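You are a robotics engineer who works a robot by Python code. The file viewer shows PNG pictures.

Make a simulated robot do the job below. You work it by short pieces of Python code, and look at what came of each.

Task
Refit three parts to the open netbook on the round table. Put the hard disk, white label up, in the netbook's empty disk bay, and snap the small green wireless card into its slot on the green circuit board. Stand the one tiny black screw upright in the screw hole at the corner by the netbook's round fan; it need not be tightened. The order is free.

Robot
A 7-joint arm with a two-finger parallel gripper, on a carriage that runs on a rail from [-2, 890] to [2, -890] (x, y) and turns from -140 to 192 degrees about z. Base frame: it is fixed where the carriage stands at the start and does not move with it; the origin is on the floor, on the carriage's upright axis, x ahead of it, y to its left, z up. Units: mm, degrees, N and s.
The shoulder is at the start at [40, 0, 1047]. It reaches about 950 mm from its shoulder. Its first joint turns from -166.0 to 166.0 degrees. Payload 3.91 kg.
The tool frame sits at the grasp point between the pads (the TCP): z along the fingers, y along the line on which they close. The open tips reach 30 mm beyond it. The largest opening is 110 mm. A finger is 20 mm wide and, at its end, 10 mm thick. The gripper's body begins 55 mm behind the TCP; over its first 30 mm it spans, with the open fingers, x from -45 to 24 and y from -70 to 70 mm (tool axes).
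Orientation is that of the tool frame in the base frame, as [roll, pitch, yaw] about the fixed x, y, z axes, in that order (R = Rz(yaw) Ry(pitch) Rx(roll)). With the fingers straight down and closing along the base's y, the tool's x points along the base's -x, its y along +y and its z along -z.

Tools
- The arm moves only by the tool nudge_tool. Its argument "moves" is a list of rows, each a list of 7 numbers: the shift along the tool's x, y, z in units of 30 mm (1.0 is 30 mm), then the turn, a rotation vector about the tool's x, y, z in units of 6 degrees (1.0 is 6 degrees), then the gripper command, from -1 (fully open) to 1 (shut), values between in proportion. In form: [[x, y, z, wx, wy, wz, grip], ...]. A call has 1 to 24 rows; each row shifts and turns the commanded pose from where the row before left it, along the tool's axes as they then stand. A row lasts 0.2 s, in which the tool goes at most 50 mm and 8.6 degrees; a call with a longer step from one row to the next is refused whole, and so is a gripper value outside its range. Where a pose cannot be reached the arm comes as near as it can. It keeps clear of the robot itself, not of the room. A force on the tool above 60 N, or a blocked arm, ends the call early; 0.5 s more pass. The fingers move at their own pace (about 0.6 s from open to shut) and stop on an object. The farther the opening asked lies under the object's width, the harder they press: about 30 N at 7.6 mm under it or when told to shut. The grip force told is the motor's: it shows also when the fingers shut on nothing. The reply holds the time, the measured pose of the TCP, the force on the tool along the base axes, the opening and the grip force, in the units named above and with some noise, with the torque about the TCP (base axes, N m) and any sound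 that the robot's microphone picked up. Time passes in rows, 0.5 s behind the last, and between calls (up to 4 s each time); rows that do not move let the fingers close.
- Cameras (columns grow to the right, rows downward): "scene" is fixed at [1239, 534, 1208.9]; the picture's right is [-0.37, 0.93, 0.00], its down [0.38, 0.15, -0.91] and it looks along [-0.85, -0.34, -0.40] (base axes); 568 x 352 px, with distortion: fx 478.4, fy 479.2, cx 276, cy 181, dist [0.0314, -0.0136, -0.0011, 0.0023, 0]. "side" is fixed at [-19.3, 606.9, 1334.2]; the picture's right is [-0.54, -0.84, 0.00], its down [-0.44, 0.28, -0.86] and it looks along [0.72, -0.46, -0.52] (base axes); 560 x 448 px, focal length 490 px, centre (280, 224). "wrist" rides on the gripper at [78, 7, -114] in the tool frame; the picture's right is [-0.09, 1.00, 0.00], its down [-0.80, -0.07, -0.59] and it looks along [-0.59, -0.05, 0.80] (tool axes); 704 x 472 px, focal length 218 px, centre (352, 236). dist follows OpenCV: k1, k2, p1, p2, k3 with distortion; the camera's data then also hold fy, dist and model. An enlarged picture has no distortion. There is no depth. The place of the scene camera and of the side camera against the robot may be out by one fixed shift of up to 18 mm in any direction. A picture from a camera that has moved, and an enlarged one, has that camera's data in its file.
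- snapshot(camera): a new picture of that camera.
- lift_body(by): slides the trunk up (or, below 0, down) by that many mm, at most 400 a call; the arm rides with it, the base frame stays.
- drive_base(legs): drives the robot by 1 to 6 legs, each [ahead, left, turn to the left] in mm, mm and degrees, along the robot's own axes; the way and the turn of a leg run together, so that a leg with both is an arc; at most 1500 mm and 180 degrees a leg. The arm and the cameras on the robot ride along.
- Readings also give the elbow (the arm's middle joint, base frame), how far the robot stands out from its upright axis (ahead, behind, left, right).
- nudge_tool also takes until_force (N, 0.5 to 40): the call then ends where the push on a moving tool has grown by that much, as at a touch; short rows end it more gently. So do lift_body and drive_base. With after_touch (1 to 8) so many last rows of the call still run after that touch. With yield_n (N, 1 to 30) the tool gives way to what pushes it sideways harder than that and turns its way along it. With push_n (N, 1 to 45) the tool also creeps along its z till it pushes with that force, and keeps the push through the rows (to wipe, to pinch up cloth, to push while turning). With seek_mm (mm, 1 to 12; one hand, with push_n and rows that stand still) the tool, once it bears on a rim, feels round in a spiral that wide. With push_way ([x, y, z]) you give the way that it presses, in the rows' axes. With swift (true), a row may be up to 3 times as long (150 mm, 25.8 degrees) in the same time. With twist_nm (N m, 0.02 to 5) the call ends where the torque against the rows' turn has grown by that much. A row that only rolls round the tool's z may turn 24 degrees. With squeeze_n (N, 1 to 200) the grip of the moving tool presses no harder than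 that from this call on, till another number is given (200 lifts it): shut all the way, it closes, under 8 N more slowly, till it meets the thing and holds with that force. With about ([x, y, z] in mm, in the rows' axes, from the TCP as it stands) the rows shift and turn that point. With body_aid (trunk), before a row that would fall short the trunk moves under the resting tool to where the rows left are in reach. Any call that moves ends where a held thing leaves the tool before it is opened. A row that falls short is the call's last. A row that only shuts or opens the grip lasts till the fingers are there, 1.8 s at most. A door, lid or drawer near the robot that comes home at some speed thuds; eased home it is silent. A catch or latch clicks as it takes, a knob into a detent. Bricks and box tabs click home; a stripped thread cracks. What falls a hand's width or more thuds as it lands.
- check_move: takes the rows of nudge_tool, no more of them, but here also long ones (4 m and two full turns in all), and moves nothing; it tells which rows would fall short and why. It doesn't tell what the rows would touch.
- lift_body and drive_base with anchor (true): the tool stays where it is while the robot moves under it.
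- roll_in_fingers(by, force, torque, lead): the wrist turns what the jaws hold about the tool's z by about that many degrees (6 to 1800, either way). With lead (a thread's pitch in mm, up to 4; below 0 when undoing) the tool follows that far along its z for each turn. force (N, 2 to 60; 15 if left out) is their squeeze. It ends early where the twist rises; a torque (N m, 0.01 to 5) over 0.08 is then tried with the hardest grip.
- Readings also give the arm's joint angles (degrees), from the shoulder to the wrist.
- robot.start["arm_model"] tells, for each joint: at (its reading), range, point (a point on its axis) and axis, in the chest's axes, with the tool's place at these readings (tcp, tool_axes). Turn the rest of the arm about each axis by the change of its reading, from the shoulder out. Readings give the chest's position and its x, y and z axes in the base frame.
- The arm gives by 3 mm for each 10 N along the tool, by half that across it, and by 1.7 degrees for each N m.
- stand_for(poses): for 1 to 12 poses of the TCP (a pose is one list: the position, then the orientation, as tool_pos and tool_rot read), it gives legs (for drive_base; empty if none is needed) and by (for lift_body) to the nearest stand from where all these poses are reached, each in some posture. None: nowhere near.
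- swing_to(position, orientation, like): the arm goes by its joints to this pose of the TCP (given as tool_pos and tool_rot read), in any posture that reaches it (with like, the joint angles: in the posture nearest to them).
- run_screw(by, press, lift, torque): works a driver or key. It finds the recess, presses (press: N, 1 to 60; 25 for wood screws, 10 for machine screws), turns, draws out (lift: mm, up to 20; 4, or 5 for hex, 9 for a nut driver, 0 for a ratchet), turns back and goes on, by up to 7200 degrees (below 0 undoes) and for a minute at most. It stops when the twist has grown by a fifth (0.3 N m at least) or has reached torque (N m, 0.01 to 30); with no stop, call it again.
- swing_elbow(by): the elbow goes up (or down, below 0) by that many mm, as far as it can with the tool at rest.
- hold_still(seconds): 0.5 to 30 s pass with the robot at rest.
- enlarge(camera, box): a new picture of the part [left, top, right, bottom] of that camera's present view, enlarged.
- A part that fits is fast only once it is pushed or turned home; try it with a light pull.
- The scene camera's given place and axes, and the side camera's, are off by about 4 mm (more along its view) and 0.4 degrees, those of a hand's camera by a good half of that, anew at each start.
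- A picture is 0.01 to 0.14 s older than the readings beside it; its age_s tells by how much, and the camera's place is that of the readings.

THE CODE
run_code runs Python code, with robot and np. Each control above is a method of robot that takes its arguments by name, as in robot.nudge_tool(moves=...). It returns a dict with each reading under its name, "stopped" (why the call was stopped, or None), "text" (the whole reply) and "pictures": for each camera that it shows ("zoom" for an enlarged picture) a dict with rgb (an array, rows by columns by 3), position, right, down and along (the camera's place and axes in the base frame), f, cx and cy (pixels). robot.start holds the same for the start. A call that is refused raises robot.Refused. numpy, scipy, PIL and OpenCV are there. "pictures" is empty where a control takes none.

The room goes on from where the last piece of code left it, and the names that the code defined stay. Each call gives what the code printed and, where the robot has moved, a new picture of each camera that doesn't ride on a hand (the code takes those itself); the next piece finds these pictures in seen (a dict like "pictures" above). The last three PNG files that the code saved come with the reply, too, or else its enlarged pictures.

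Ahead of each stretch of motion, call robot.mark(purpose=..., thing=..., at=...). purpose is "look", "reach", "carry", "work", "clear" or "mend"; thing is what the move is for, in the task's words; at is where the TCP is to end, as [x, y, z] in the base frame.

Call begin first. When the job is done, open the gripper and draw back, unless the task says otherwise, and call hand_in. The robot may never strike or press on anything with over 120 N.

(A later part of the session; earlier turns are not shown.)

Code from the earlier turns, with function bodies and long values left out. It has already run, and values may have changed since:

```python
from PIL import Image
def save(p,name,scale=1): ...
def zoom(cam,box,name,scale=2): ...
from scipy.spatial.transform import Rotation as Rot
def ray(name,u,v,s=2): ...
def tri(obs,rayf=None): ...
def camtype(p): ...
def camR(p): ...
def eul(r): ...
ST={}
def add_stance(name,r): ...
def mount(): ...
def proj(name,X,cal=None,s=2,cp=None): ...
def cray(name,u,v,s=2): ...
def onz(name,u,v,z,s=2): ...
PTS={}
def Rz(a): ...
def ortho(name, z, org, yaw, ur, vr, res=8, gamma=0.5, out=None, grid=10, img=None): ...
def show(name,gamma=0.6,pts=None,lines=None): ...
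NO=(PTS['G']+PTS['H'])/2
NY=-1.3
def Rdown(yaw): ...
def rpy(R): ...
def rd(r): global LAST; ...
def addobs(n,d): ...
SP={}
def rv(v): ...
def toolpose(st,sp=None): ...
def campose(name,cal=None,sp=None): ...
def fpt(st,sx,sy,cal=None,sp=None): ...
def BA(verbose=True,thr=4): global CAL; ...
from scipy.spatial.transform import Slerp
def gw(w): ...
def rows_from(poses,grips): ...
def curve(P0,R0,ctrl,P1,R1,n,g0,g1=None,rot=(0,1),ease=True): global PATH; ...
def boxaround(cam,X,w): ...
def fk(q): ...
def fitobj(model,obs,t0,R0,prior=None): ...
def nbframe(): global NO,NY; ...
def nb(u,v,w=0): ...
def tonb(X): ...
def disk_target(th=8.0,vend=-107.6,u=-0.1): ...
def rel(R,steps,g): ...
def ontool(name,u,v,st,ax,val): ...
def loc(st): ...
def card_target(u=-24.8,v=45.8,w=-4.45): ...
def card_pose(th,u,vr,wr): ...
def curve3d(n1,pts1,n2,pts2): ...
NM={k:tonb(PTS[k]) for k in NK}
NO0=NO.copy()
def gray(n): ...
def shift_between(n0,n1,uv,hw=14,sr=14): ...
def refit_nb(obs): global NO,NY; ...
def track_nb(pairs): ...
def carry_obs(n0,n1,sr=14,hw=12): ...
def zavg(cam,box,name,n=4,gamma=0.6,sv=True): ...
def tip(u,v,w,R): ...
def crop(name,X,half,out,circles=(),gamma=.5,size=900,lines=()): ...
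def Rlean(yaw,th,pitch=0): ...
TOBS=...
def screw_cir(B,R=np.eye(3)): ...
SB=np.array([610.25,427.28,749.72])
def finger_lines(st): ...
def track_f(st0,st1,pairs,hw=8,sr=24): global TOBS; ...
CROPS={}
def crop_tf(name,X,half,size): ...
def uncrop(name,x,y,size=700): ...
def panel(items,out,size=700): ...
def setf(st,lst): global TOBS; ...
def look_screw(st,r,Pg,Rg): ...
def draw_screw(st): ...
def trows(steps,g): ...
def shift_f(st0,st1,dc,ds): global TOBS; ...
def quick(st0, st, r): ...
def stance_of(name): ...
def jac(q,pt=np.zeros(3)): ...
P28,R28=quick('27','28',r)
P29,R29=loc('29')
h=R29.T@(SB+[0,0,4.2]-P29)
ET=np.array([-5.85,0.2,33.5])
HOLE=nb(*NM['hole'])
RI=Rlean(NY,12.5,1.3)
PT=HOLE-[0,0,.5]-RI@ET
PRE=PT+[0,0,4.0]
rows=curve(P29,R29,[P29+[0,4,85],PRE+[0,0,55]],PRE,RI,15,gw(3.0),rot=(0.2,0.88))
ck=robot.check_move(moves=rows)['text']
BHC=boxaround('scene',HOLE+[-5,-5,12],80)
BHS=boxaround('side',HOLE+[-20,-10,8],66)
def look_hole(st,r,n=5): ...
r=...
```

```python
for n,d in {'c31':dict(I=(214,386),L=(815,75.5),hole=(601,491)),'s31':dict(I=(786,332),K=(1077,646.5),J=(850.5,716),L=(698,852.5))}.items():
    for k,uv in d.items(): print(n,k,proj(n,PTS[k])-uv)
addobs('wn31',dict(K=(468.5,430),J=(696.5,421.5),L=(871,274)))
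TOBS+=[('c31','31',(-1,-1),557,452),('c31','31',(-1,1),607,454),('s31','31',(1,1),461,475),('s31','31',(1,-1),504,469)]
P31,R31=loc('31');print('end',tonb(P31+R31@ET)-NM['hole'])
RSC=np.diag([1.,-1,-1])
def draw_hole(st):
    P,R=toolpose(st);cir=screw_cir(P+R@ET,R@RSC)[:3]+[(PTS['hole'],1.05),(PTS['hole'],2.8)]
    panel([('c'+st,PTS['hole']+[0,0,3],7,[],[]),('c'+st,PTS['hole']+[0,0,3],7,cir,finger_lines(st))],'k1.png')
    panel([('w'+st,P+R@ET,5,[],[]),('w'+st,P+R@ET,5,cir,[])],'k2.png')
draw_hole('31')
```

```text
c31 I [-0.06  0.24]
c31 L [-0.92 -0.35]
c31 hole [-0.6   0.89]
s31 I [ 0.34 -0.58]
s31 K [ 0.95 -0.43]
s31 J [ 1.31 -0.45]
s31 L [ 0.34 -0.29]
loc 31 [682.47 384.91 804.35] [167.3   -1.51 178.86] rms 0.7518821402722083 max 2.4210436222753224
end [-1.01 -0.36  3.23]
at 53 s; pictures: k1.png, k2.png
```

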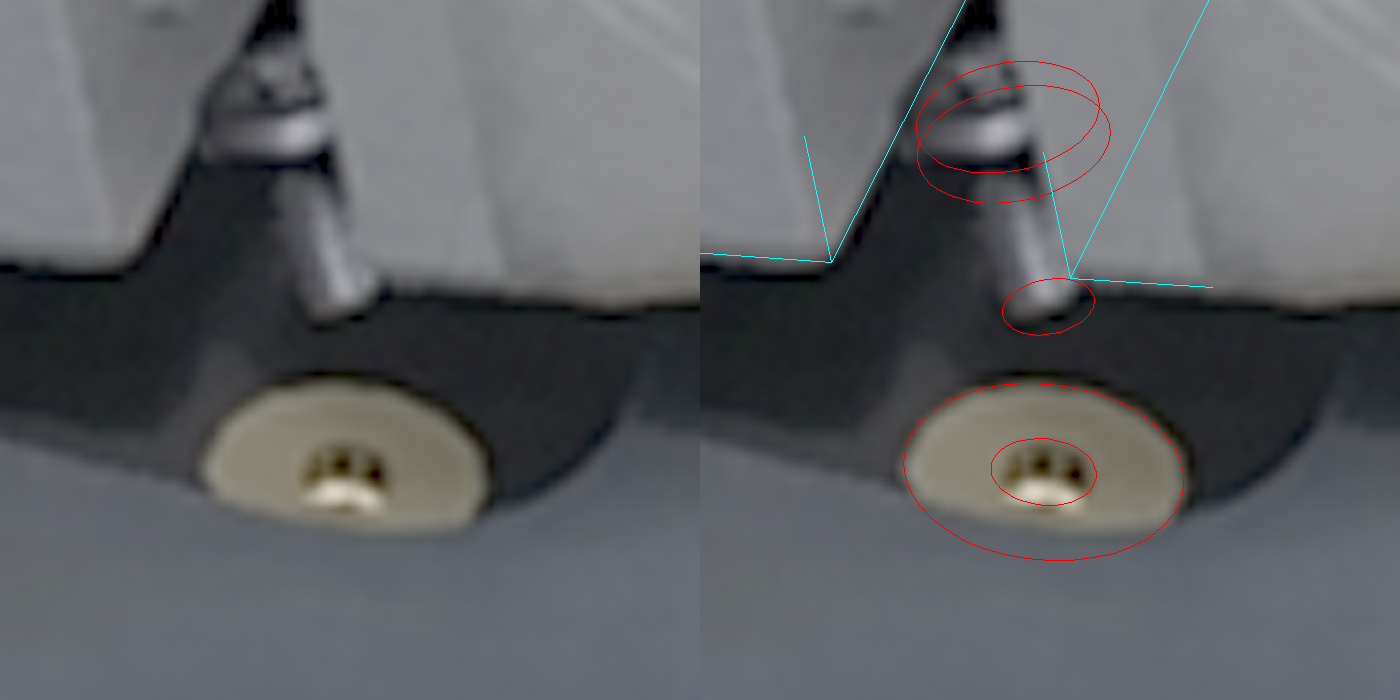

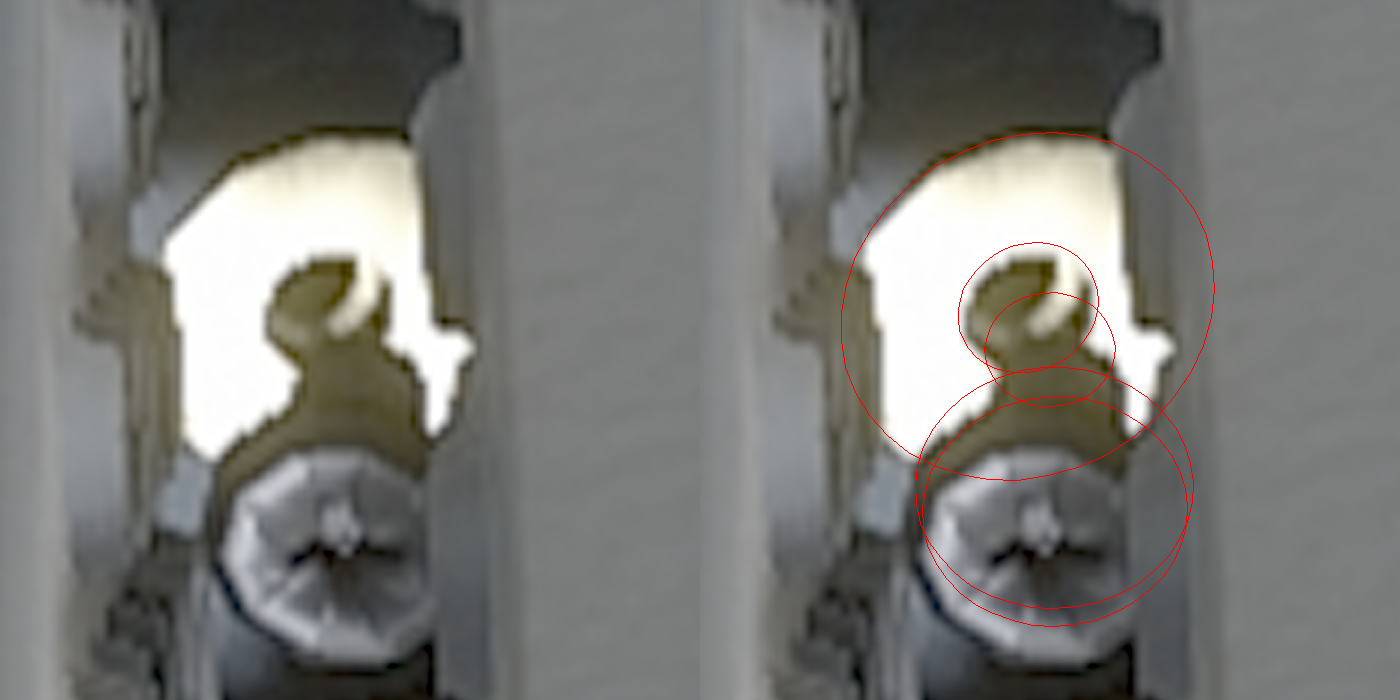

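```python
E3,e=tri([('w31',*uncrop('w31',361,392)),('c31',*uncrop('c31',340,296))],cray);print(E3,e)
H3,e=tri([('w31',*uncrop('w31',329,312)),('c31',*uncrop('c31',346,475))],cray);print(H3,e,PTS['hole'])
T3,e=tri([('w31',*uncrop('w31',338,551)),('c31',*uncrop('c31',283,75))],cray);print(T3,e)
ET=R31.T@(E3-P31);print('end in tool',ET,'top in tool',R31.T@(T3-P31),'end-hole',(E3-H3)@Rz(NY))
print('w30->w31 head shift',shift_between('w30','w31',uncrop('w31',340,560),hw=10))
print('cpos',[ (k,ST[k]['cpos']) for k in ['31']])
draw_hole('31')
panel([('w11h',PTS['hole']-(NO-NO0),4,[],[]),('s19h',PTS['hole'],4,[],[])],'k3.png')
```

```text
[688.01 392.33 772.12] [0.03 0.03]
[688.69 392.75 768.32] [0.03 0.03] [688.62 392.71 768.34]
[687.74 390.87 776.92] [0.04 0.04]
end in tool [-6.25  0.29 32.95] top in tool [-5.87 -0.09 27.95] end-hole [-0.67 -0.43  3.79]
w30->w31 head shift (array([24.,  1.]), 0.47413215041160583)
cpos [('31', array([606.7, 370.1, 918.5]))]
at 53 s; pictures: k1.png, k2.png, k3.png
```

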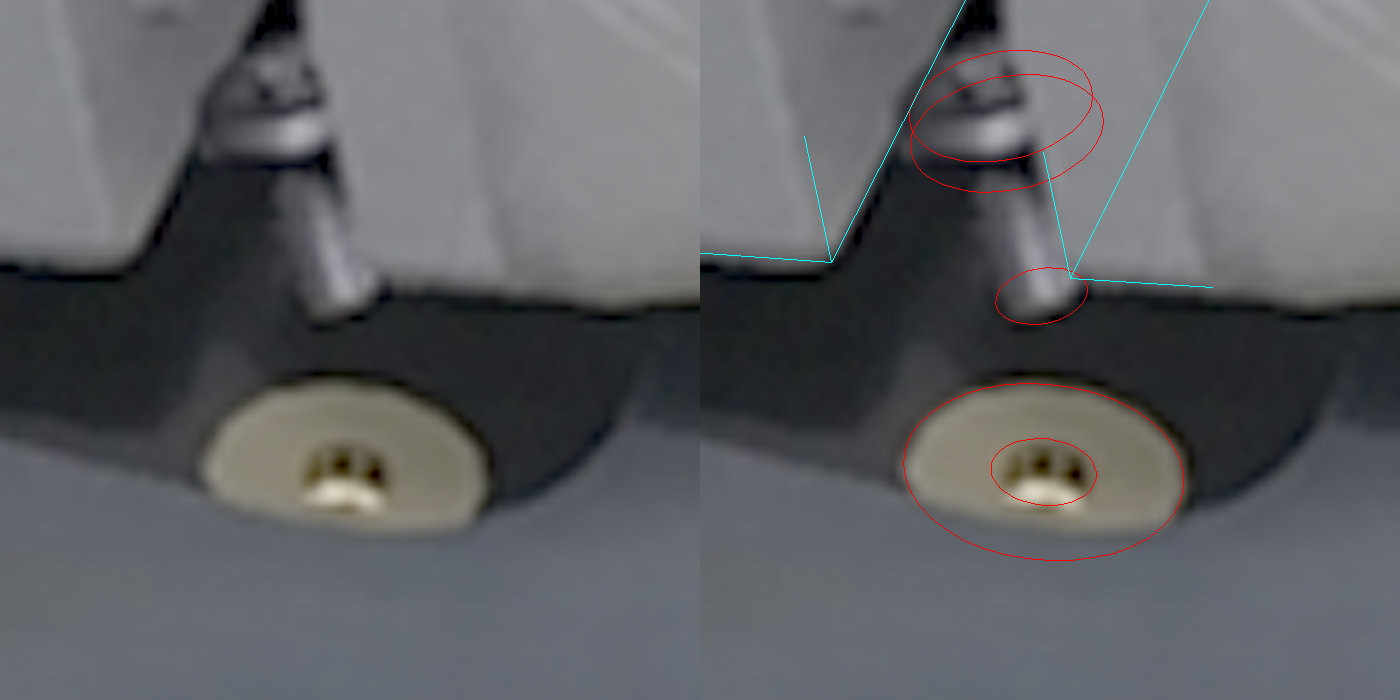

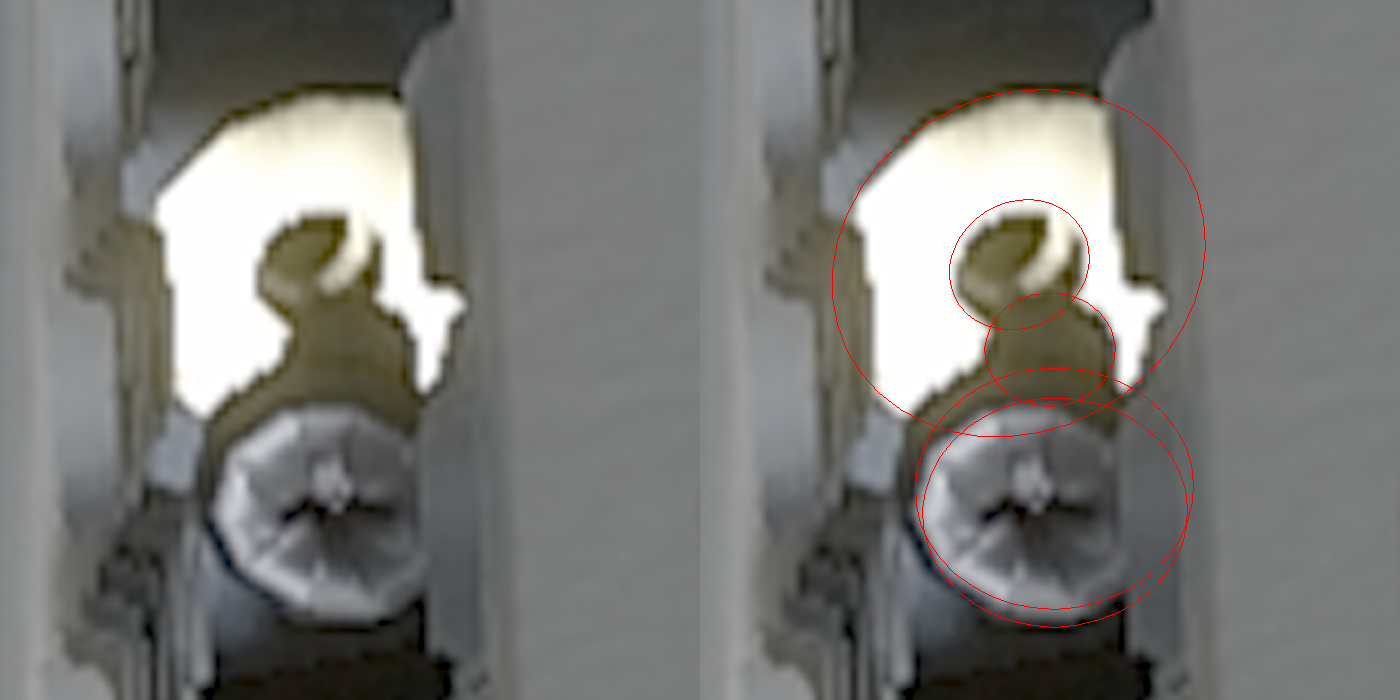

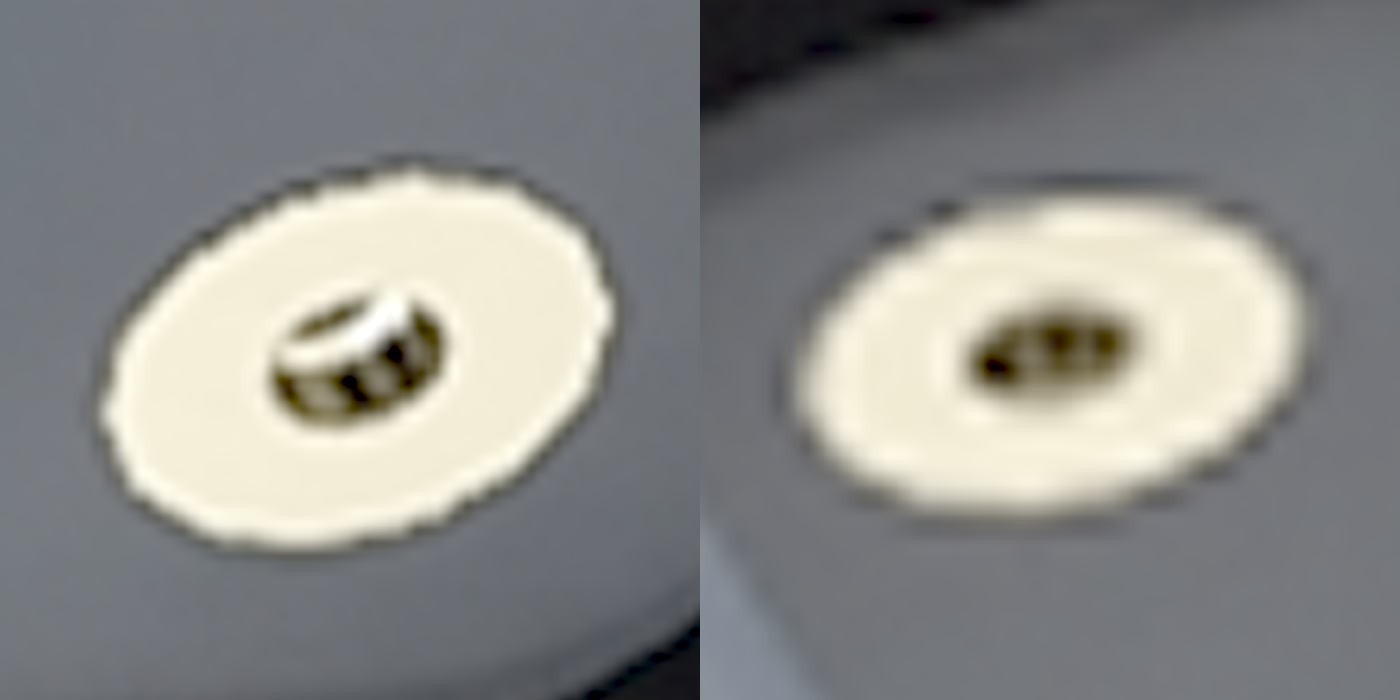

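```python
P30,R30=toolpose('30')
zavg('wrist',[335,197,375,224],'w31z',n=8,sv=False)
zavg('scene',boxaround('scene',E3+[0,0,1],20),'c31z',n=8,sv=False)
def pn(items,out,size=700,gamma=.5):
    ims=[crop(n,X,h,None,cir,size=size,lines=L,gamma=gamma) for n,X,h,cir,L in items]
    for n,X,h,cir,L in items: CROPS[n]=crop_tf(n,X,h,size)
    I=Image.new('RGB',(size*len(ims),size));[I.paste(a,(size*i,0)) for i,a in enumerate(ims)];I.save(out)
pn([('w30',P30+R30@(ET-[0,0,2]),4,[],[]),('w31z',P31+R31@(ET-[0,0,2]),4,[],[])],'k1.png')
pn([('c20s',SB+[0,0,2.5],4,[],[]),('c31z',P31+R31@(ET-[0,0,2.5]),4,[],[])],'k2.png',gamma=.45)
```

```text
at 53 s; pictures: k1.png, k2.png
```

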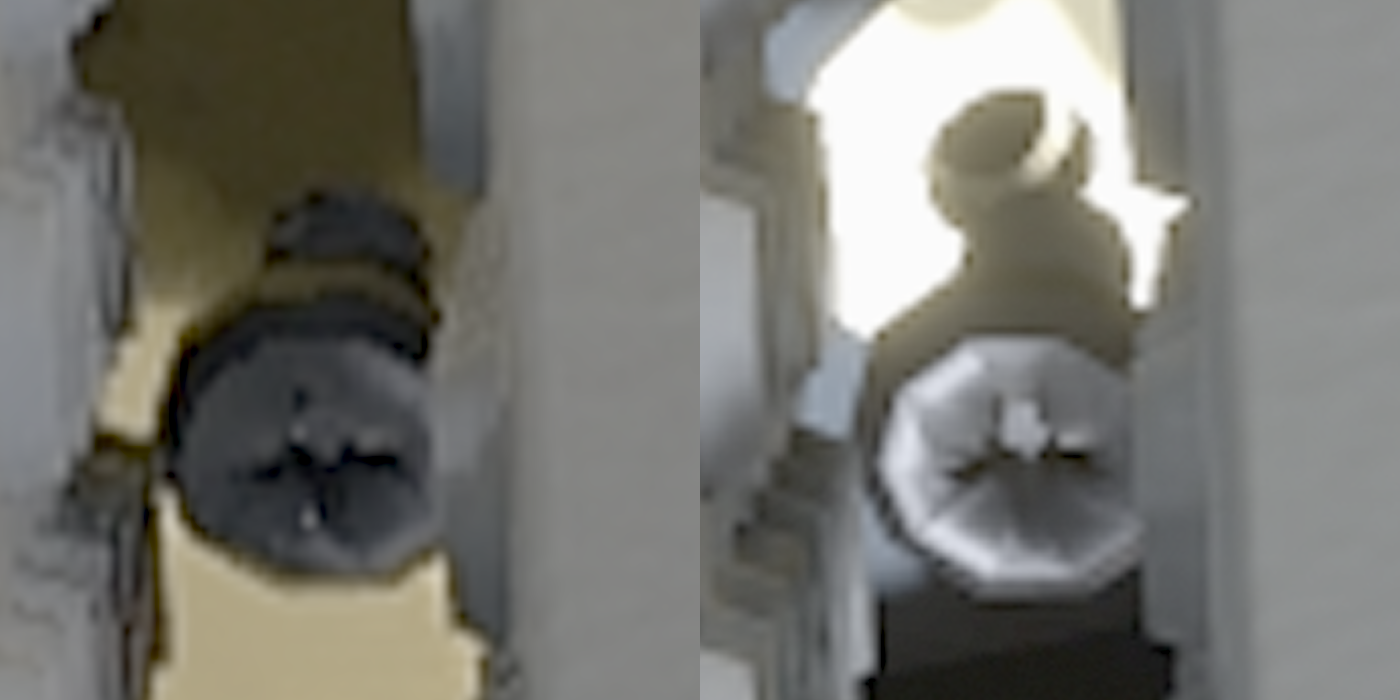

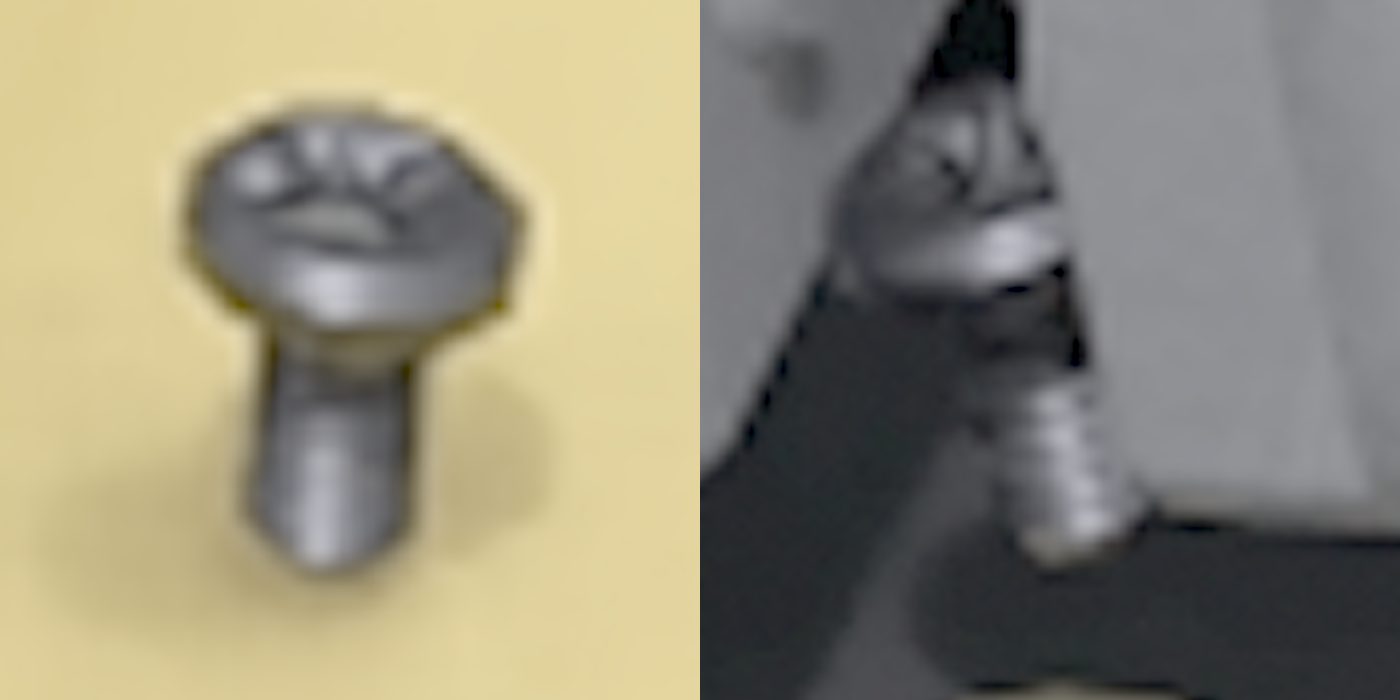

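```python
PTS['hole']=H3.copy();HOLE=H3.copy()
RI=Rlean(NY+90,-12.3,0.5)
def report(P,R):
    e=(P+R@ET-HOLE)@Rz(NY)
    n=R[:,2];pl=lambda u,v:(lambda X:((P+R@[0,0,30]-X)@n)/n[2])(nb(u,v,0))
    low=[tonb(P+R@[x,11.9,30]) for x in(-10,-3,10)]
    print('end-hole',e,'| over rim %.2f %.2f'%(pl(40,132.5)-4.45,pl(40,113)-4.45),'| low edge',np.array(low)[:,2],low[0][:2]);return e
PT=HOLE-[0,0,.26]-RI@ET;report(PT,RI)
sl=Slerp([0,1],Rot.from_matrix([R31,RI]));n=16;poses=[]
for s in np.linspace(0,1,n+1):
    t=np.clip((s-.04)/.92,0,1);t=.45*t+.55*(3*t*t-2*t**3);R=sl(t).as_matrix()
    E=E3+(HOLE+[0,0,3.0]-E3)*t+[0,0,5*np.sin(np.pi*s)**.8 if 0<s<1 else 0];poses.append((E-R@ET,R))
    c=np.array([tonb(E-R@ET+R@[x,y,30]) for x in(-10,10) for y in(-13,13)]);print(round(c[:,2].min(),1),end=' ')
rows=rows_from(poses,[gw(3.0)]*n);print(np.linalg.norm(np.array(rows)[:,3:6],axis=1).max()*6)
ck=robot.check_move(moves=rows)['text'];print(ck)
def look_hole(st,r,n=4):
    add_stance(st,r)
    zavg('wrist',[335,197,375,224],'w'+st,n=n,sv=False);zavg('wrist',[250,30,650,298],'wn'+st,n=2,sv=False);zavg('scene',BHC,'c'+st,n=n,sv=False);zavg('side',BHS,'s'+st,n=n,sv=False)
if 'every row' in ck:
    robot.mark(purpose='carry',thing='tiny black screw',at=[float(a) for a in PT])
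    r=robot.nudge_tool(moves=rows+trows([[0,0,0]]*2,gw(3.0)));rd(r)
    look_hole('32',r);show('c32',.5);show('s32',.5);show('wn32',.5)
```

```text
end-hole [ 0.    0.   -0.26] | over rim -0.11 0.07 | low edge [0.21 0.27 0.38] [ 21.06 132.82]
3.7 5.2 6.3 7.3 7.9 8.6 9.1 9.7 10.1 9.7 9.0 8.2 7.5 6.6 5.8 4.7 3.2 8.022280716308401
every row is in reach
clock: 56.7
tool_pos: [682.4, 387.3, 804.6]
tool_rot: [-167.5, -0.8, -91.3]
wrist_force: [-0.5, -0.3, 0.5]
mean force: [-0.08, -0.07, 0.21]
wrist_torque: [0.02, 0.03, -0.03]
grip_width: 3.8
grasp_force: 5.3
joint angles: [0.3, 54.9, 14.1, 82.4, -25.6, 33.6, -61.9]
elbow: [371.7, 309.8, 1234.9]
joints allow a turn about the tool's z of: [290.0, -130.0]
trunk travel left (down, up): [-492.0, 98.0]
robot x, y, heading: [2.4, 301.5, -0.2]
stands out: [726.0, 209.0, 801.0, 1400.0]
chest position: [-1.3, 299.5, 1046.9]
chest axes: [[1.0, -0.0015, 0.0], [0.0015, 1.0, 0.0], [0.0, 0.0, 1.0]]
mount [  77.67    8.07 -112.75] [-27.68 -30.3   91.47]
at 57 s; pictures: scene, side, c32.png, s32.png, wn32.png
```

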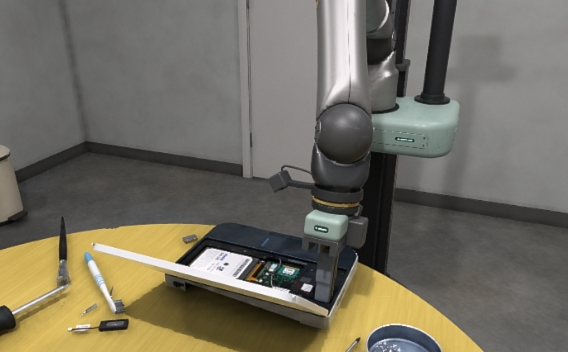

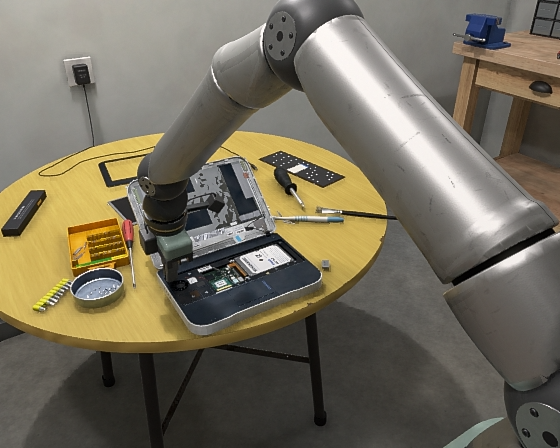

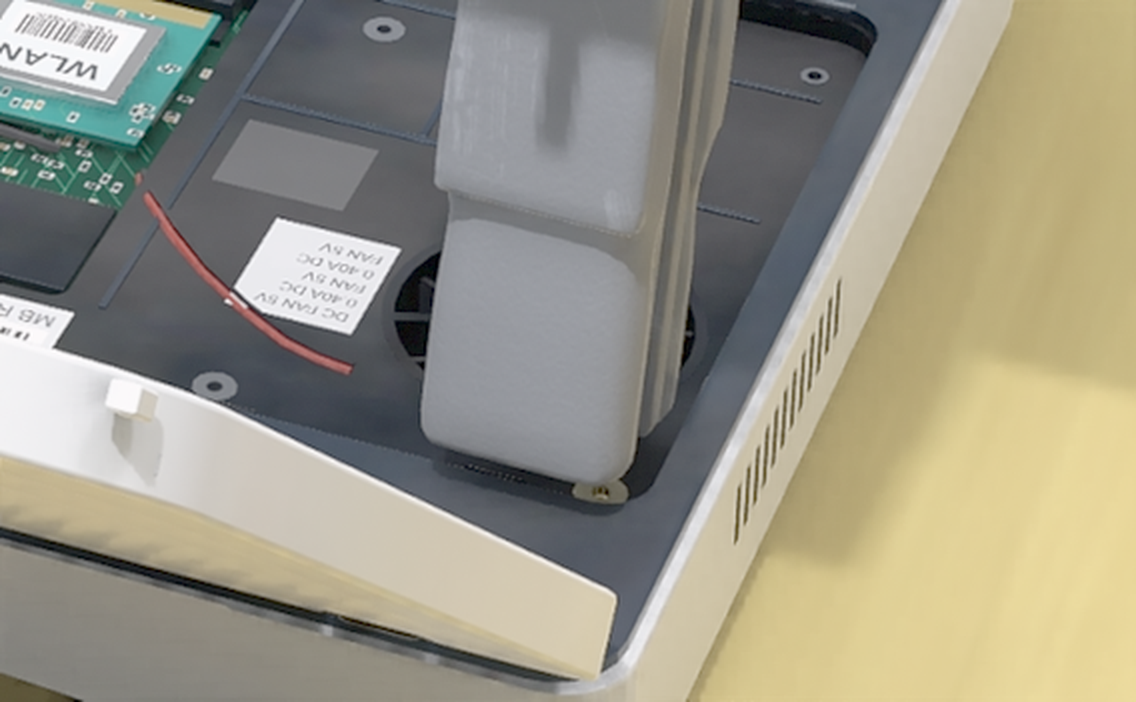

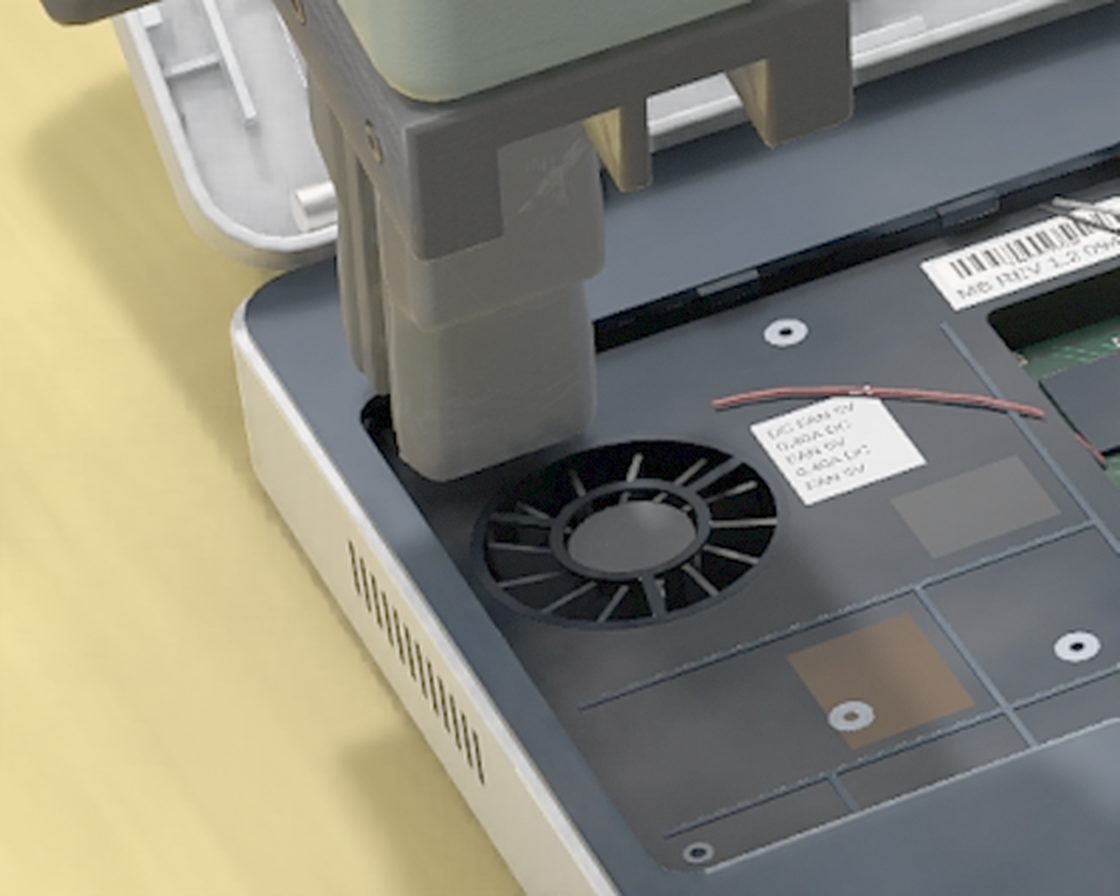

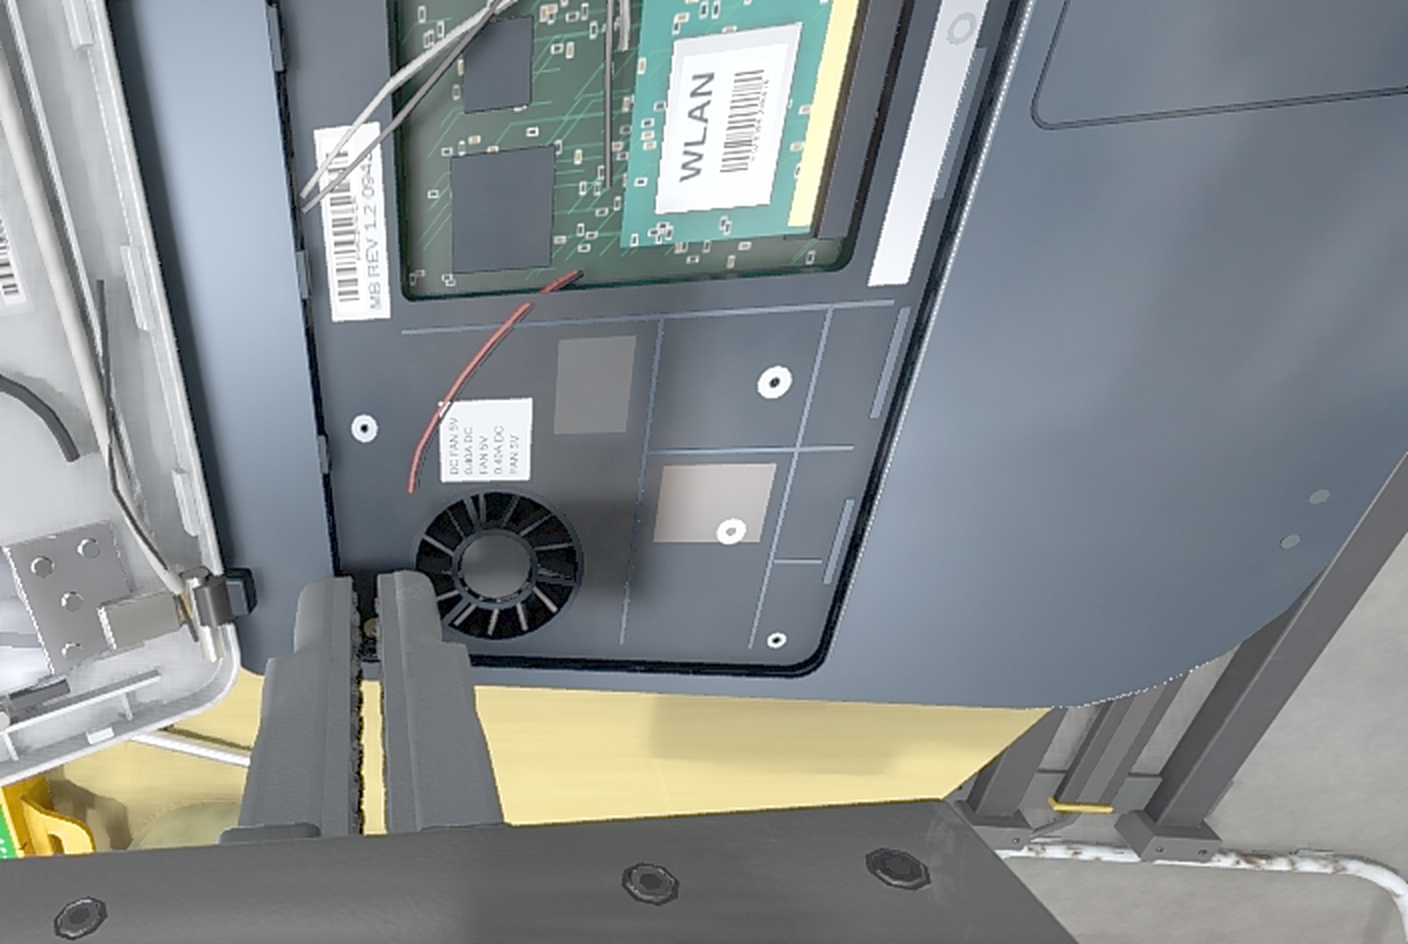

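```python
addobs('wn32',dict(I=(365,428),K=(774.5,382),J=(731,531),L=(777,639.5)))
P32,R32=loc('32');report(P32,R32)
RSC=np.diag([1.,-1,-1])
def draw_hole(st,gamma=.5):
    P,R=toolpose(st);cir=[(P+R@ET,.9,R@RSC),(HOLE,1.0),(HOLE,2.8)]
    pn([('w'+st,P+R@ET,5,[],[]),('w'+st,P+R@ET,5,cir,[])],'k2.png',gamma=gamma)
draw_hole('32')
pn([('c32',P32+R32@[-10,0,30],10,[],finger_lines('32')),('s32',P32+R32@[-10,0,30],10,[],finger_lines('32'))],'k1.png')
```

```text
loc 32 [681.85 387.26 804.44] [-167.48   -0.71  -91.31] rms 0.4155920483627512 max 0.9454318504589022
end-hole [0.15 0.2  3.81] | over rim 3.95 4.20 | low edge [4.22 4.31 4.47] [ 21.22 133.03]
at 57 s; pictures: k2.png, k1.png
```

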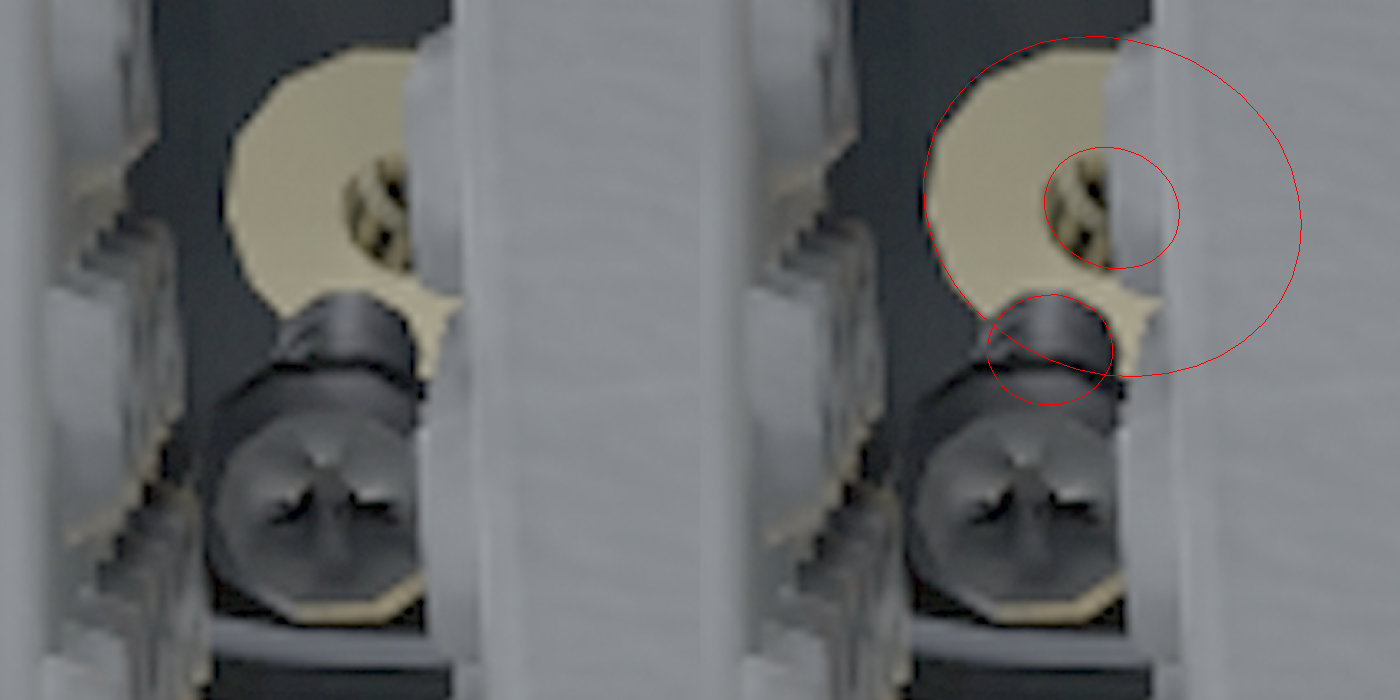

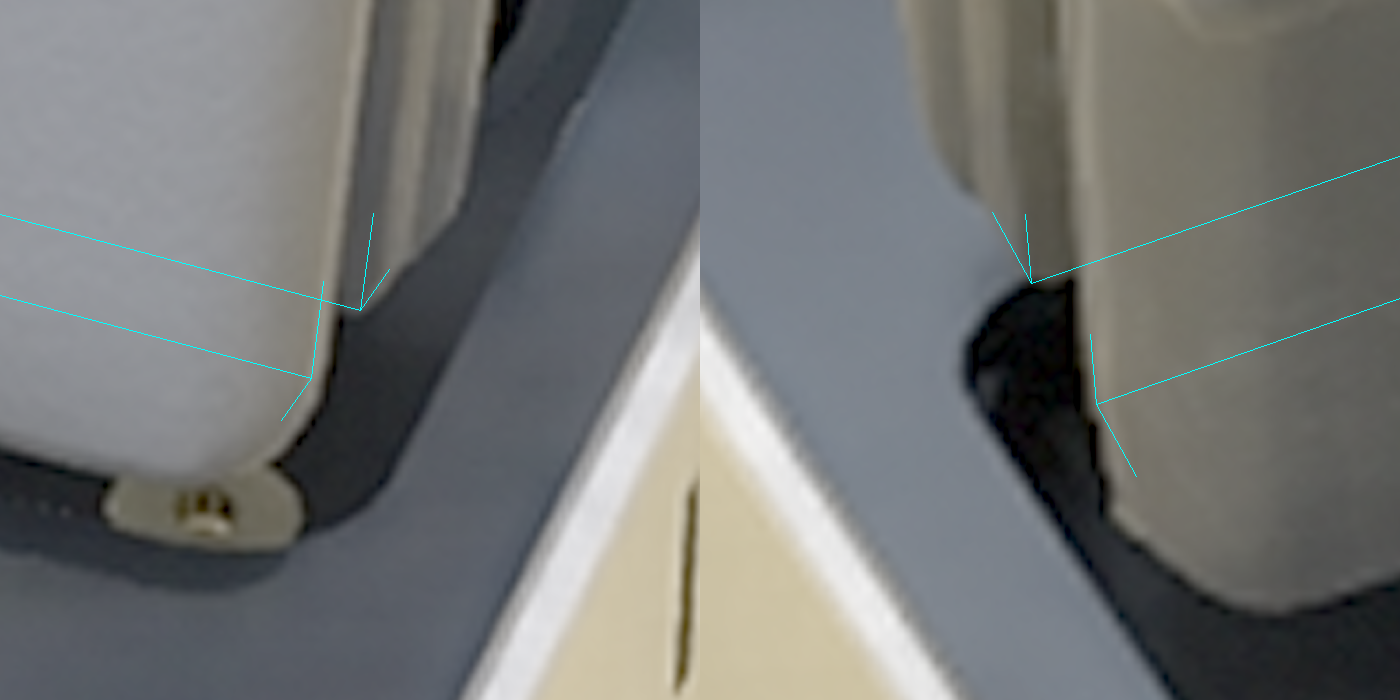

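```python
setf('32',[('s32',(-1,-1),1031,285),('c32',(-1,1),361,314)])
addobs('w32',dict(hole=uncrop('w32',413,214)))
P32,R32=loc('32');report(P32,R32)
def measure(st,r,ref='32'):
    look_hole(st,r);P0,R0=toolpose(ref)
    carry_obs('wn'+ref,'wn'+st,sr=16,hw=9)
    dc,mc=shift_between('c'+ref,'c'+st,(635,245),hw=14,sr=30);ds,ms=shift_between('s'+ref,'s'+st,(590,275),hw=10,sr=24)
    print('c',dc,round(mc,2),'s',ds,round(ms,2));shift_f(ref,st,dc,ds)
    global TOBS
    TOBS=[t for t in TOBS if not(t[1]==st and ((t[0][0]=='s' and ms<.85) or (t[0][0]=='c' and mc<.85)))]
    P,R=loc(st);e=report(P,R);print('F',r['wrist_force'],r.get('mean force'),'w',r['grip_width'],r['grasp_force'],'t',r['clock'],r['joint angles']);draw_hole(st);return P,R,e
r=robot.lift_body(by=-2.0);print(r['text'])
P33,R33,e33=measure('33',r)
```

```text
loc 32 [681.89 387.24 804.33] [-167.49   -0.72  -91.33] rms 0.39428986896403695 max 1.0576918553392574
end-hole [0.18 0.17 3.71] | over rim 3.84 4.09 | low edge [4.12 4.21 4.37] [ 21.25 133.01]
clock: 57.3
tool_pos: [681.7, 387.7, 801.2]
tool_rot: [-167.5, -0.7, -91.3]
wrist_force: [0.1, -0.3, 0.2]
wrist_torque: [-0.01, 0.01, 0.0]
grip_width: 3.8
grasp_force: 4.6
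joint angles: [0.2, 55.2, 14.0, 82.4, -25.6, 33.4, -61.8]
elbow: [372.0, 307.6, 1233.0]
trunk travel left (down, up): [-490.0, 100.0]
robot x, y, heading: [2.5, 301.5, -0.2]
stands out: [726.0, 209.0, 801.0, 1400.0]
chest position: [-1.2, 299.5, 1046.9]
chest axes: [[1.0, -0.0015, -0.0001], [0.0015, 1.0, 0.0], [0.0001, 0.0, 1.0]]
mount [  77.38    7.85 -112.84] [-27.58 -30.26  91.55]
['I', 'J', 'K', 'L']
c [-1.  19.5] 0.98 s [ 3.25 20.5 ] 0.95
loc 33 [681.6  387.27 801.64] [-167.46   -0.66  -91.36] rms 0.5031113038172543 max 1.132977738120644
end-hole [-0.08  0.23  1.03] | over rim 1.22 1.46 | low edge [1.44 1.52 1.67] [ 20.99 133.07]
F [0.1, -0.3, 0.2] None w 3.8 4.6 t 57.3 [0.2, 55.2, 14.0, 82.4, -25.6, 33.4, -61.8]
at 57 s; pictures: scene, side, k2.png
```

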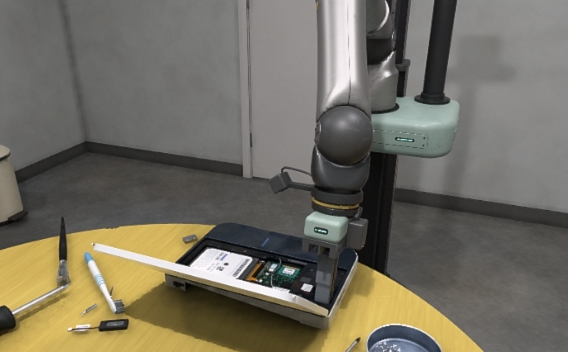

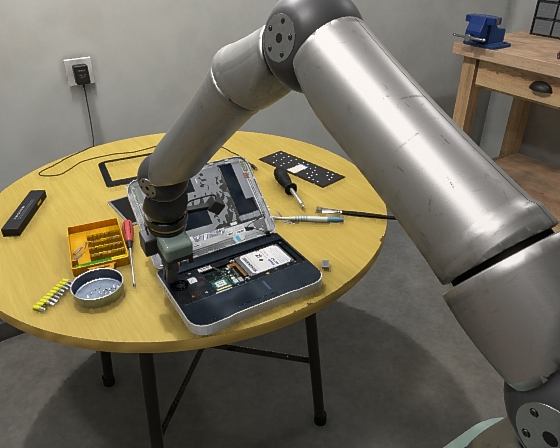

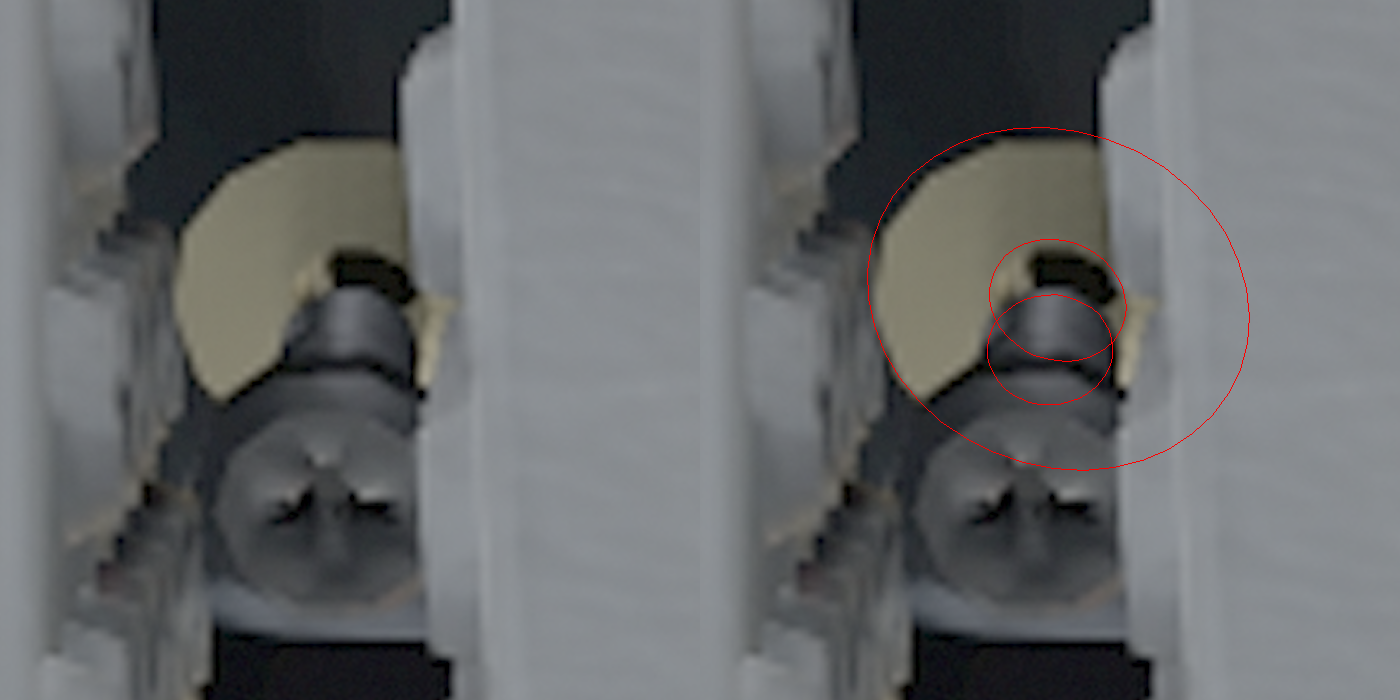

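```python
r=robot.lift_body(by=-1.6);print(r['text'])
P34,R34,e34=measure('34',r)
```

```text
clock: 58.1
tool_pos: [681.6, 386.7, 800.5]
tool_rot: [-167.5, -0.7, -91.4]
wrist_force: [0.5, 0.0, 0.1]
wrist_torque: [0.01, -0.01, 0.0]
grip_width: 3.8
grasp_force: 4.9
joint angles: [0.5, 54.9, 14.4, 82.4, -26.1, 33.6, -61.5]
elbow: [370.4, 306.1, 1230.2]
trunk travel left (down, up): [-488.0, 102.0]
robot x, y, heading: [2.5, 301.5, -0.2]
stands out: [726.0, 209.0, 801.0, 1400.0]
chest position: [-1.1, 300.0, 1042.6]
chest axes: [[1.0, -0.0015, 0.0], [0.0015, 1.0, 0.0], [0.0, 0.0, 1.0]]
mount [  76.22    5.93 -114.06] [-27.62 -30.25  91.51]
['I', 'J', 'K', 'L']
c [-1.25 29.25] 0.98 s [ 3.5  20.75] 0.82
loc 34 [681.85 387.3  800.81] [-167.51   -0.68  -91.42] rms 0.567740613652768 max 1.2723652420246319
end-hole [0.15 0.25 0.18] | over rim 0.32 0.57 | low edge [0.6  0.69 0.84] [ 21.22 133.1 ]
F [0.5, 0.0, 0.1] None w 3.8 4.9 t 58.1 [0.5, 54.9, 14.4, 82.4, -26.1, 33.6, -61.5]
at 58 s; pictures: scene, side, k2.png
```

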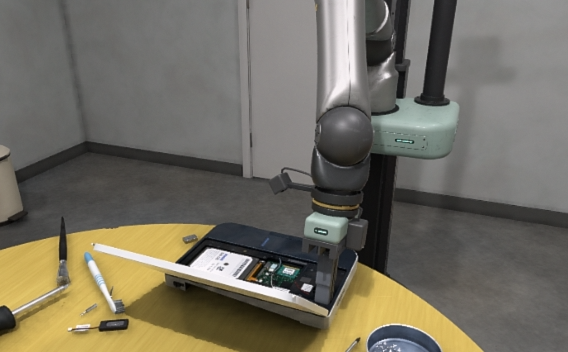

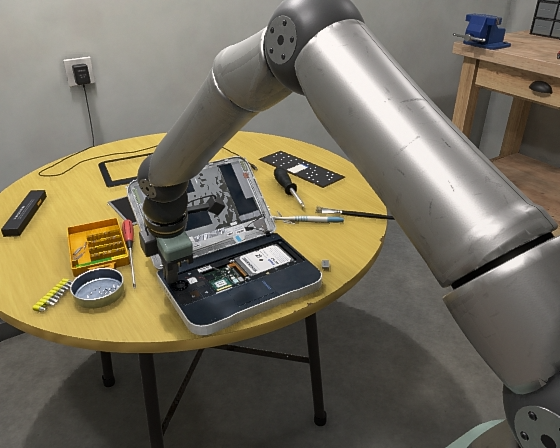

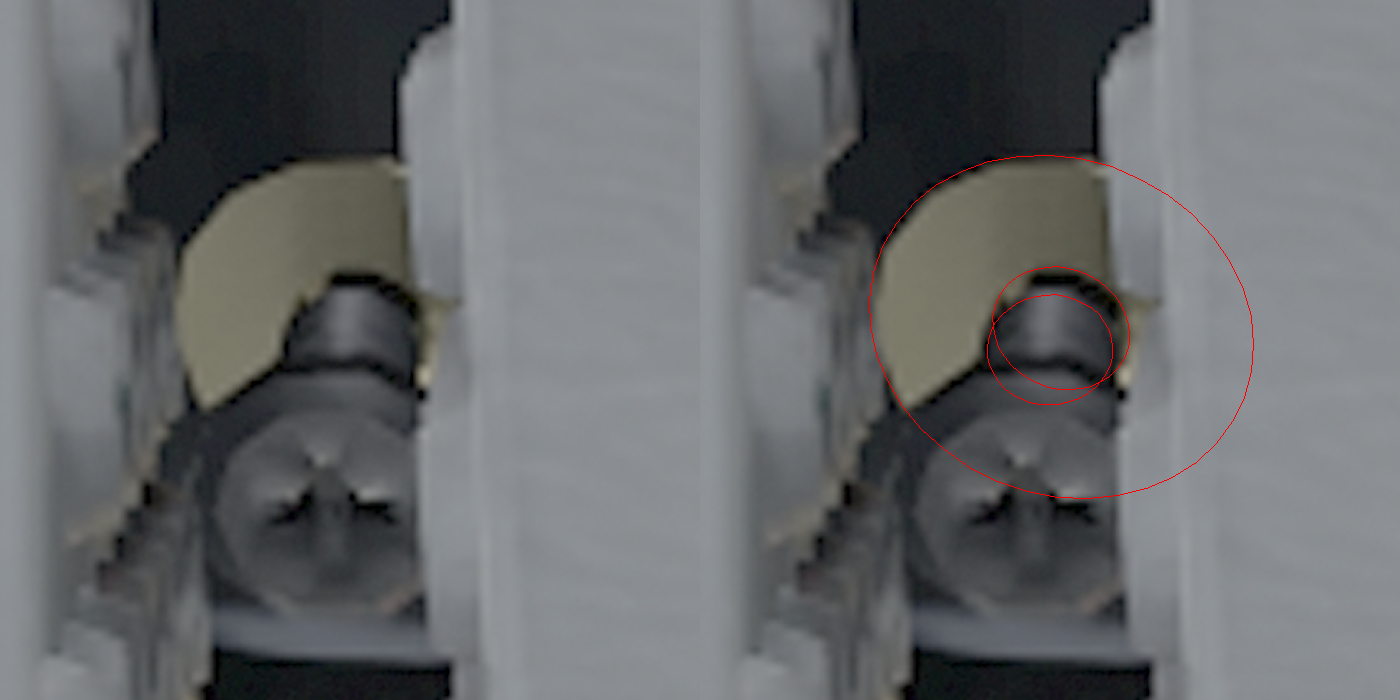

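```python
r=robot.hold_still(seconds=0.5);rd(r)
P35,R35,e35=measure('35',r)
for cam in('scene','side'):
    zavg(cam,boxaround(cam,HOLE+[0,0,3],20),'z'+cam,n=6,gamma=.55)
```

```text
clock: 58.6
tool_pos: [681.6, 386.7, 800.3]
tool_rot: [-167.5, -0.7, -91.3]
wrist_force: [0.1, -1.1, 1.1]
mean force: [0.39, 0.04, 0.63]
wrist_torque: [-0.01, 0.01, 0.02]
grip_width: 3.8
grasp_force: 4.9
joint angles: [0.5, 55.0, 14.4, 82.4, -26.1, 33.6, -61.5]
elbow: [370.4, 306.1, 1230.2]
trunk travel left (down, up): [-488.0, 102.0]
robot x, y, heading: [2.5, 301.5, -0.2]
stands out: [726.0, 209.0, 801.0, 1400.0]
chest position: [-1.2, 300.0, 1042.8]
chest axes: [[1.0, -0.0015, 0.0], [0.0015, 1.0, 0.0], [0.0, 0.0, 1.0]]
mount [  76.26    5.96 -114.07] [-27.59 -30.24  91.6 ]
['I', 'J', 'K', 'L']
c [-2.   29.75] 0.99 s [ 5.   20.25] 0.81
loc 35 [681.8  387.23 800.68] [-167.52   -0.69  -91.37] rms 0.5857632119477182 max 1.2520380147883057
end-hole [0.08 0.18 0.05] | over rim 0.20 0.45 | low edge [0.47 0.56 0.71] [ 21.15 133.02]
F [0.1, -1.1, 1.1] [0.39, 0.04, 0.63] w 3.8 4.9 t 58.6 [0.5, 55.0, 14.4, 82.4, -26.1, 33.6, -61.5]
at 59 s; pictures: scene, side, k2.png, zscene.png, zside.png
```

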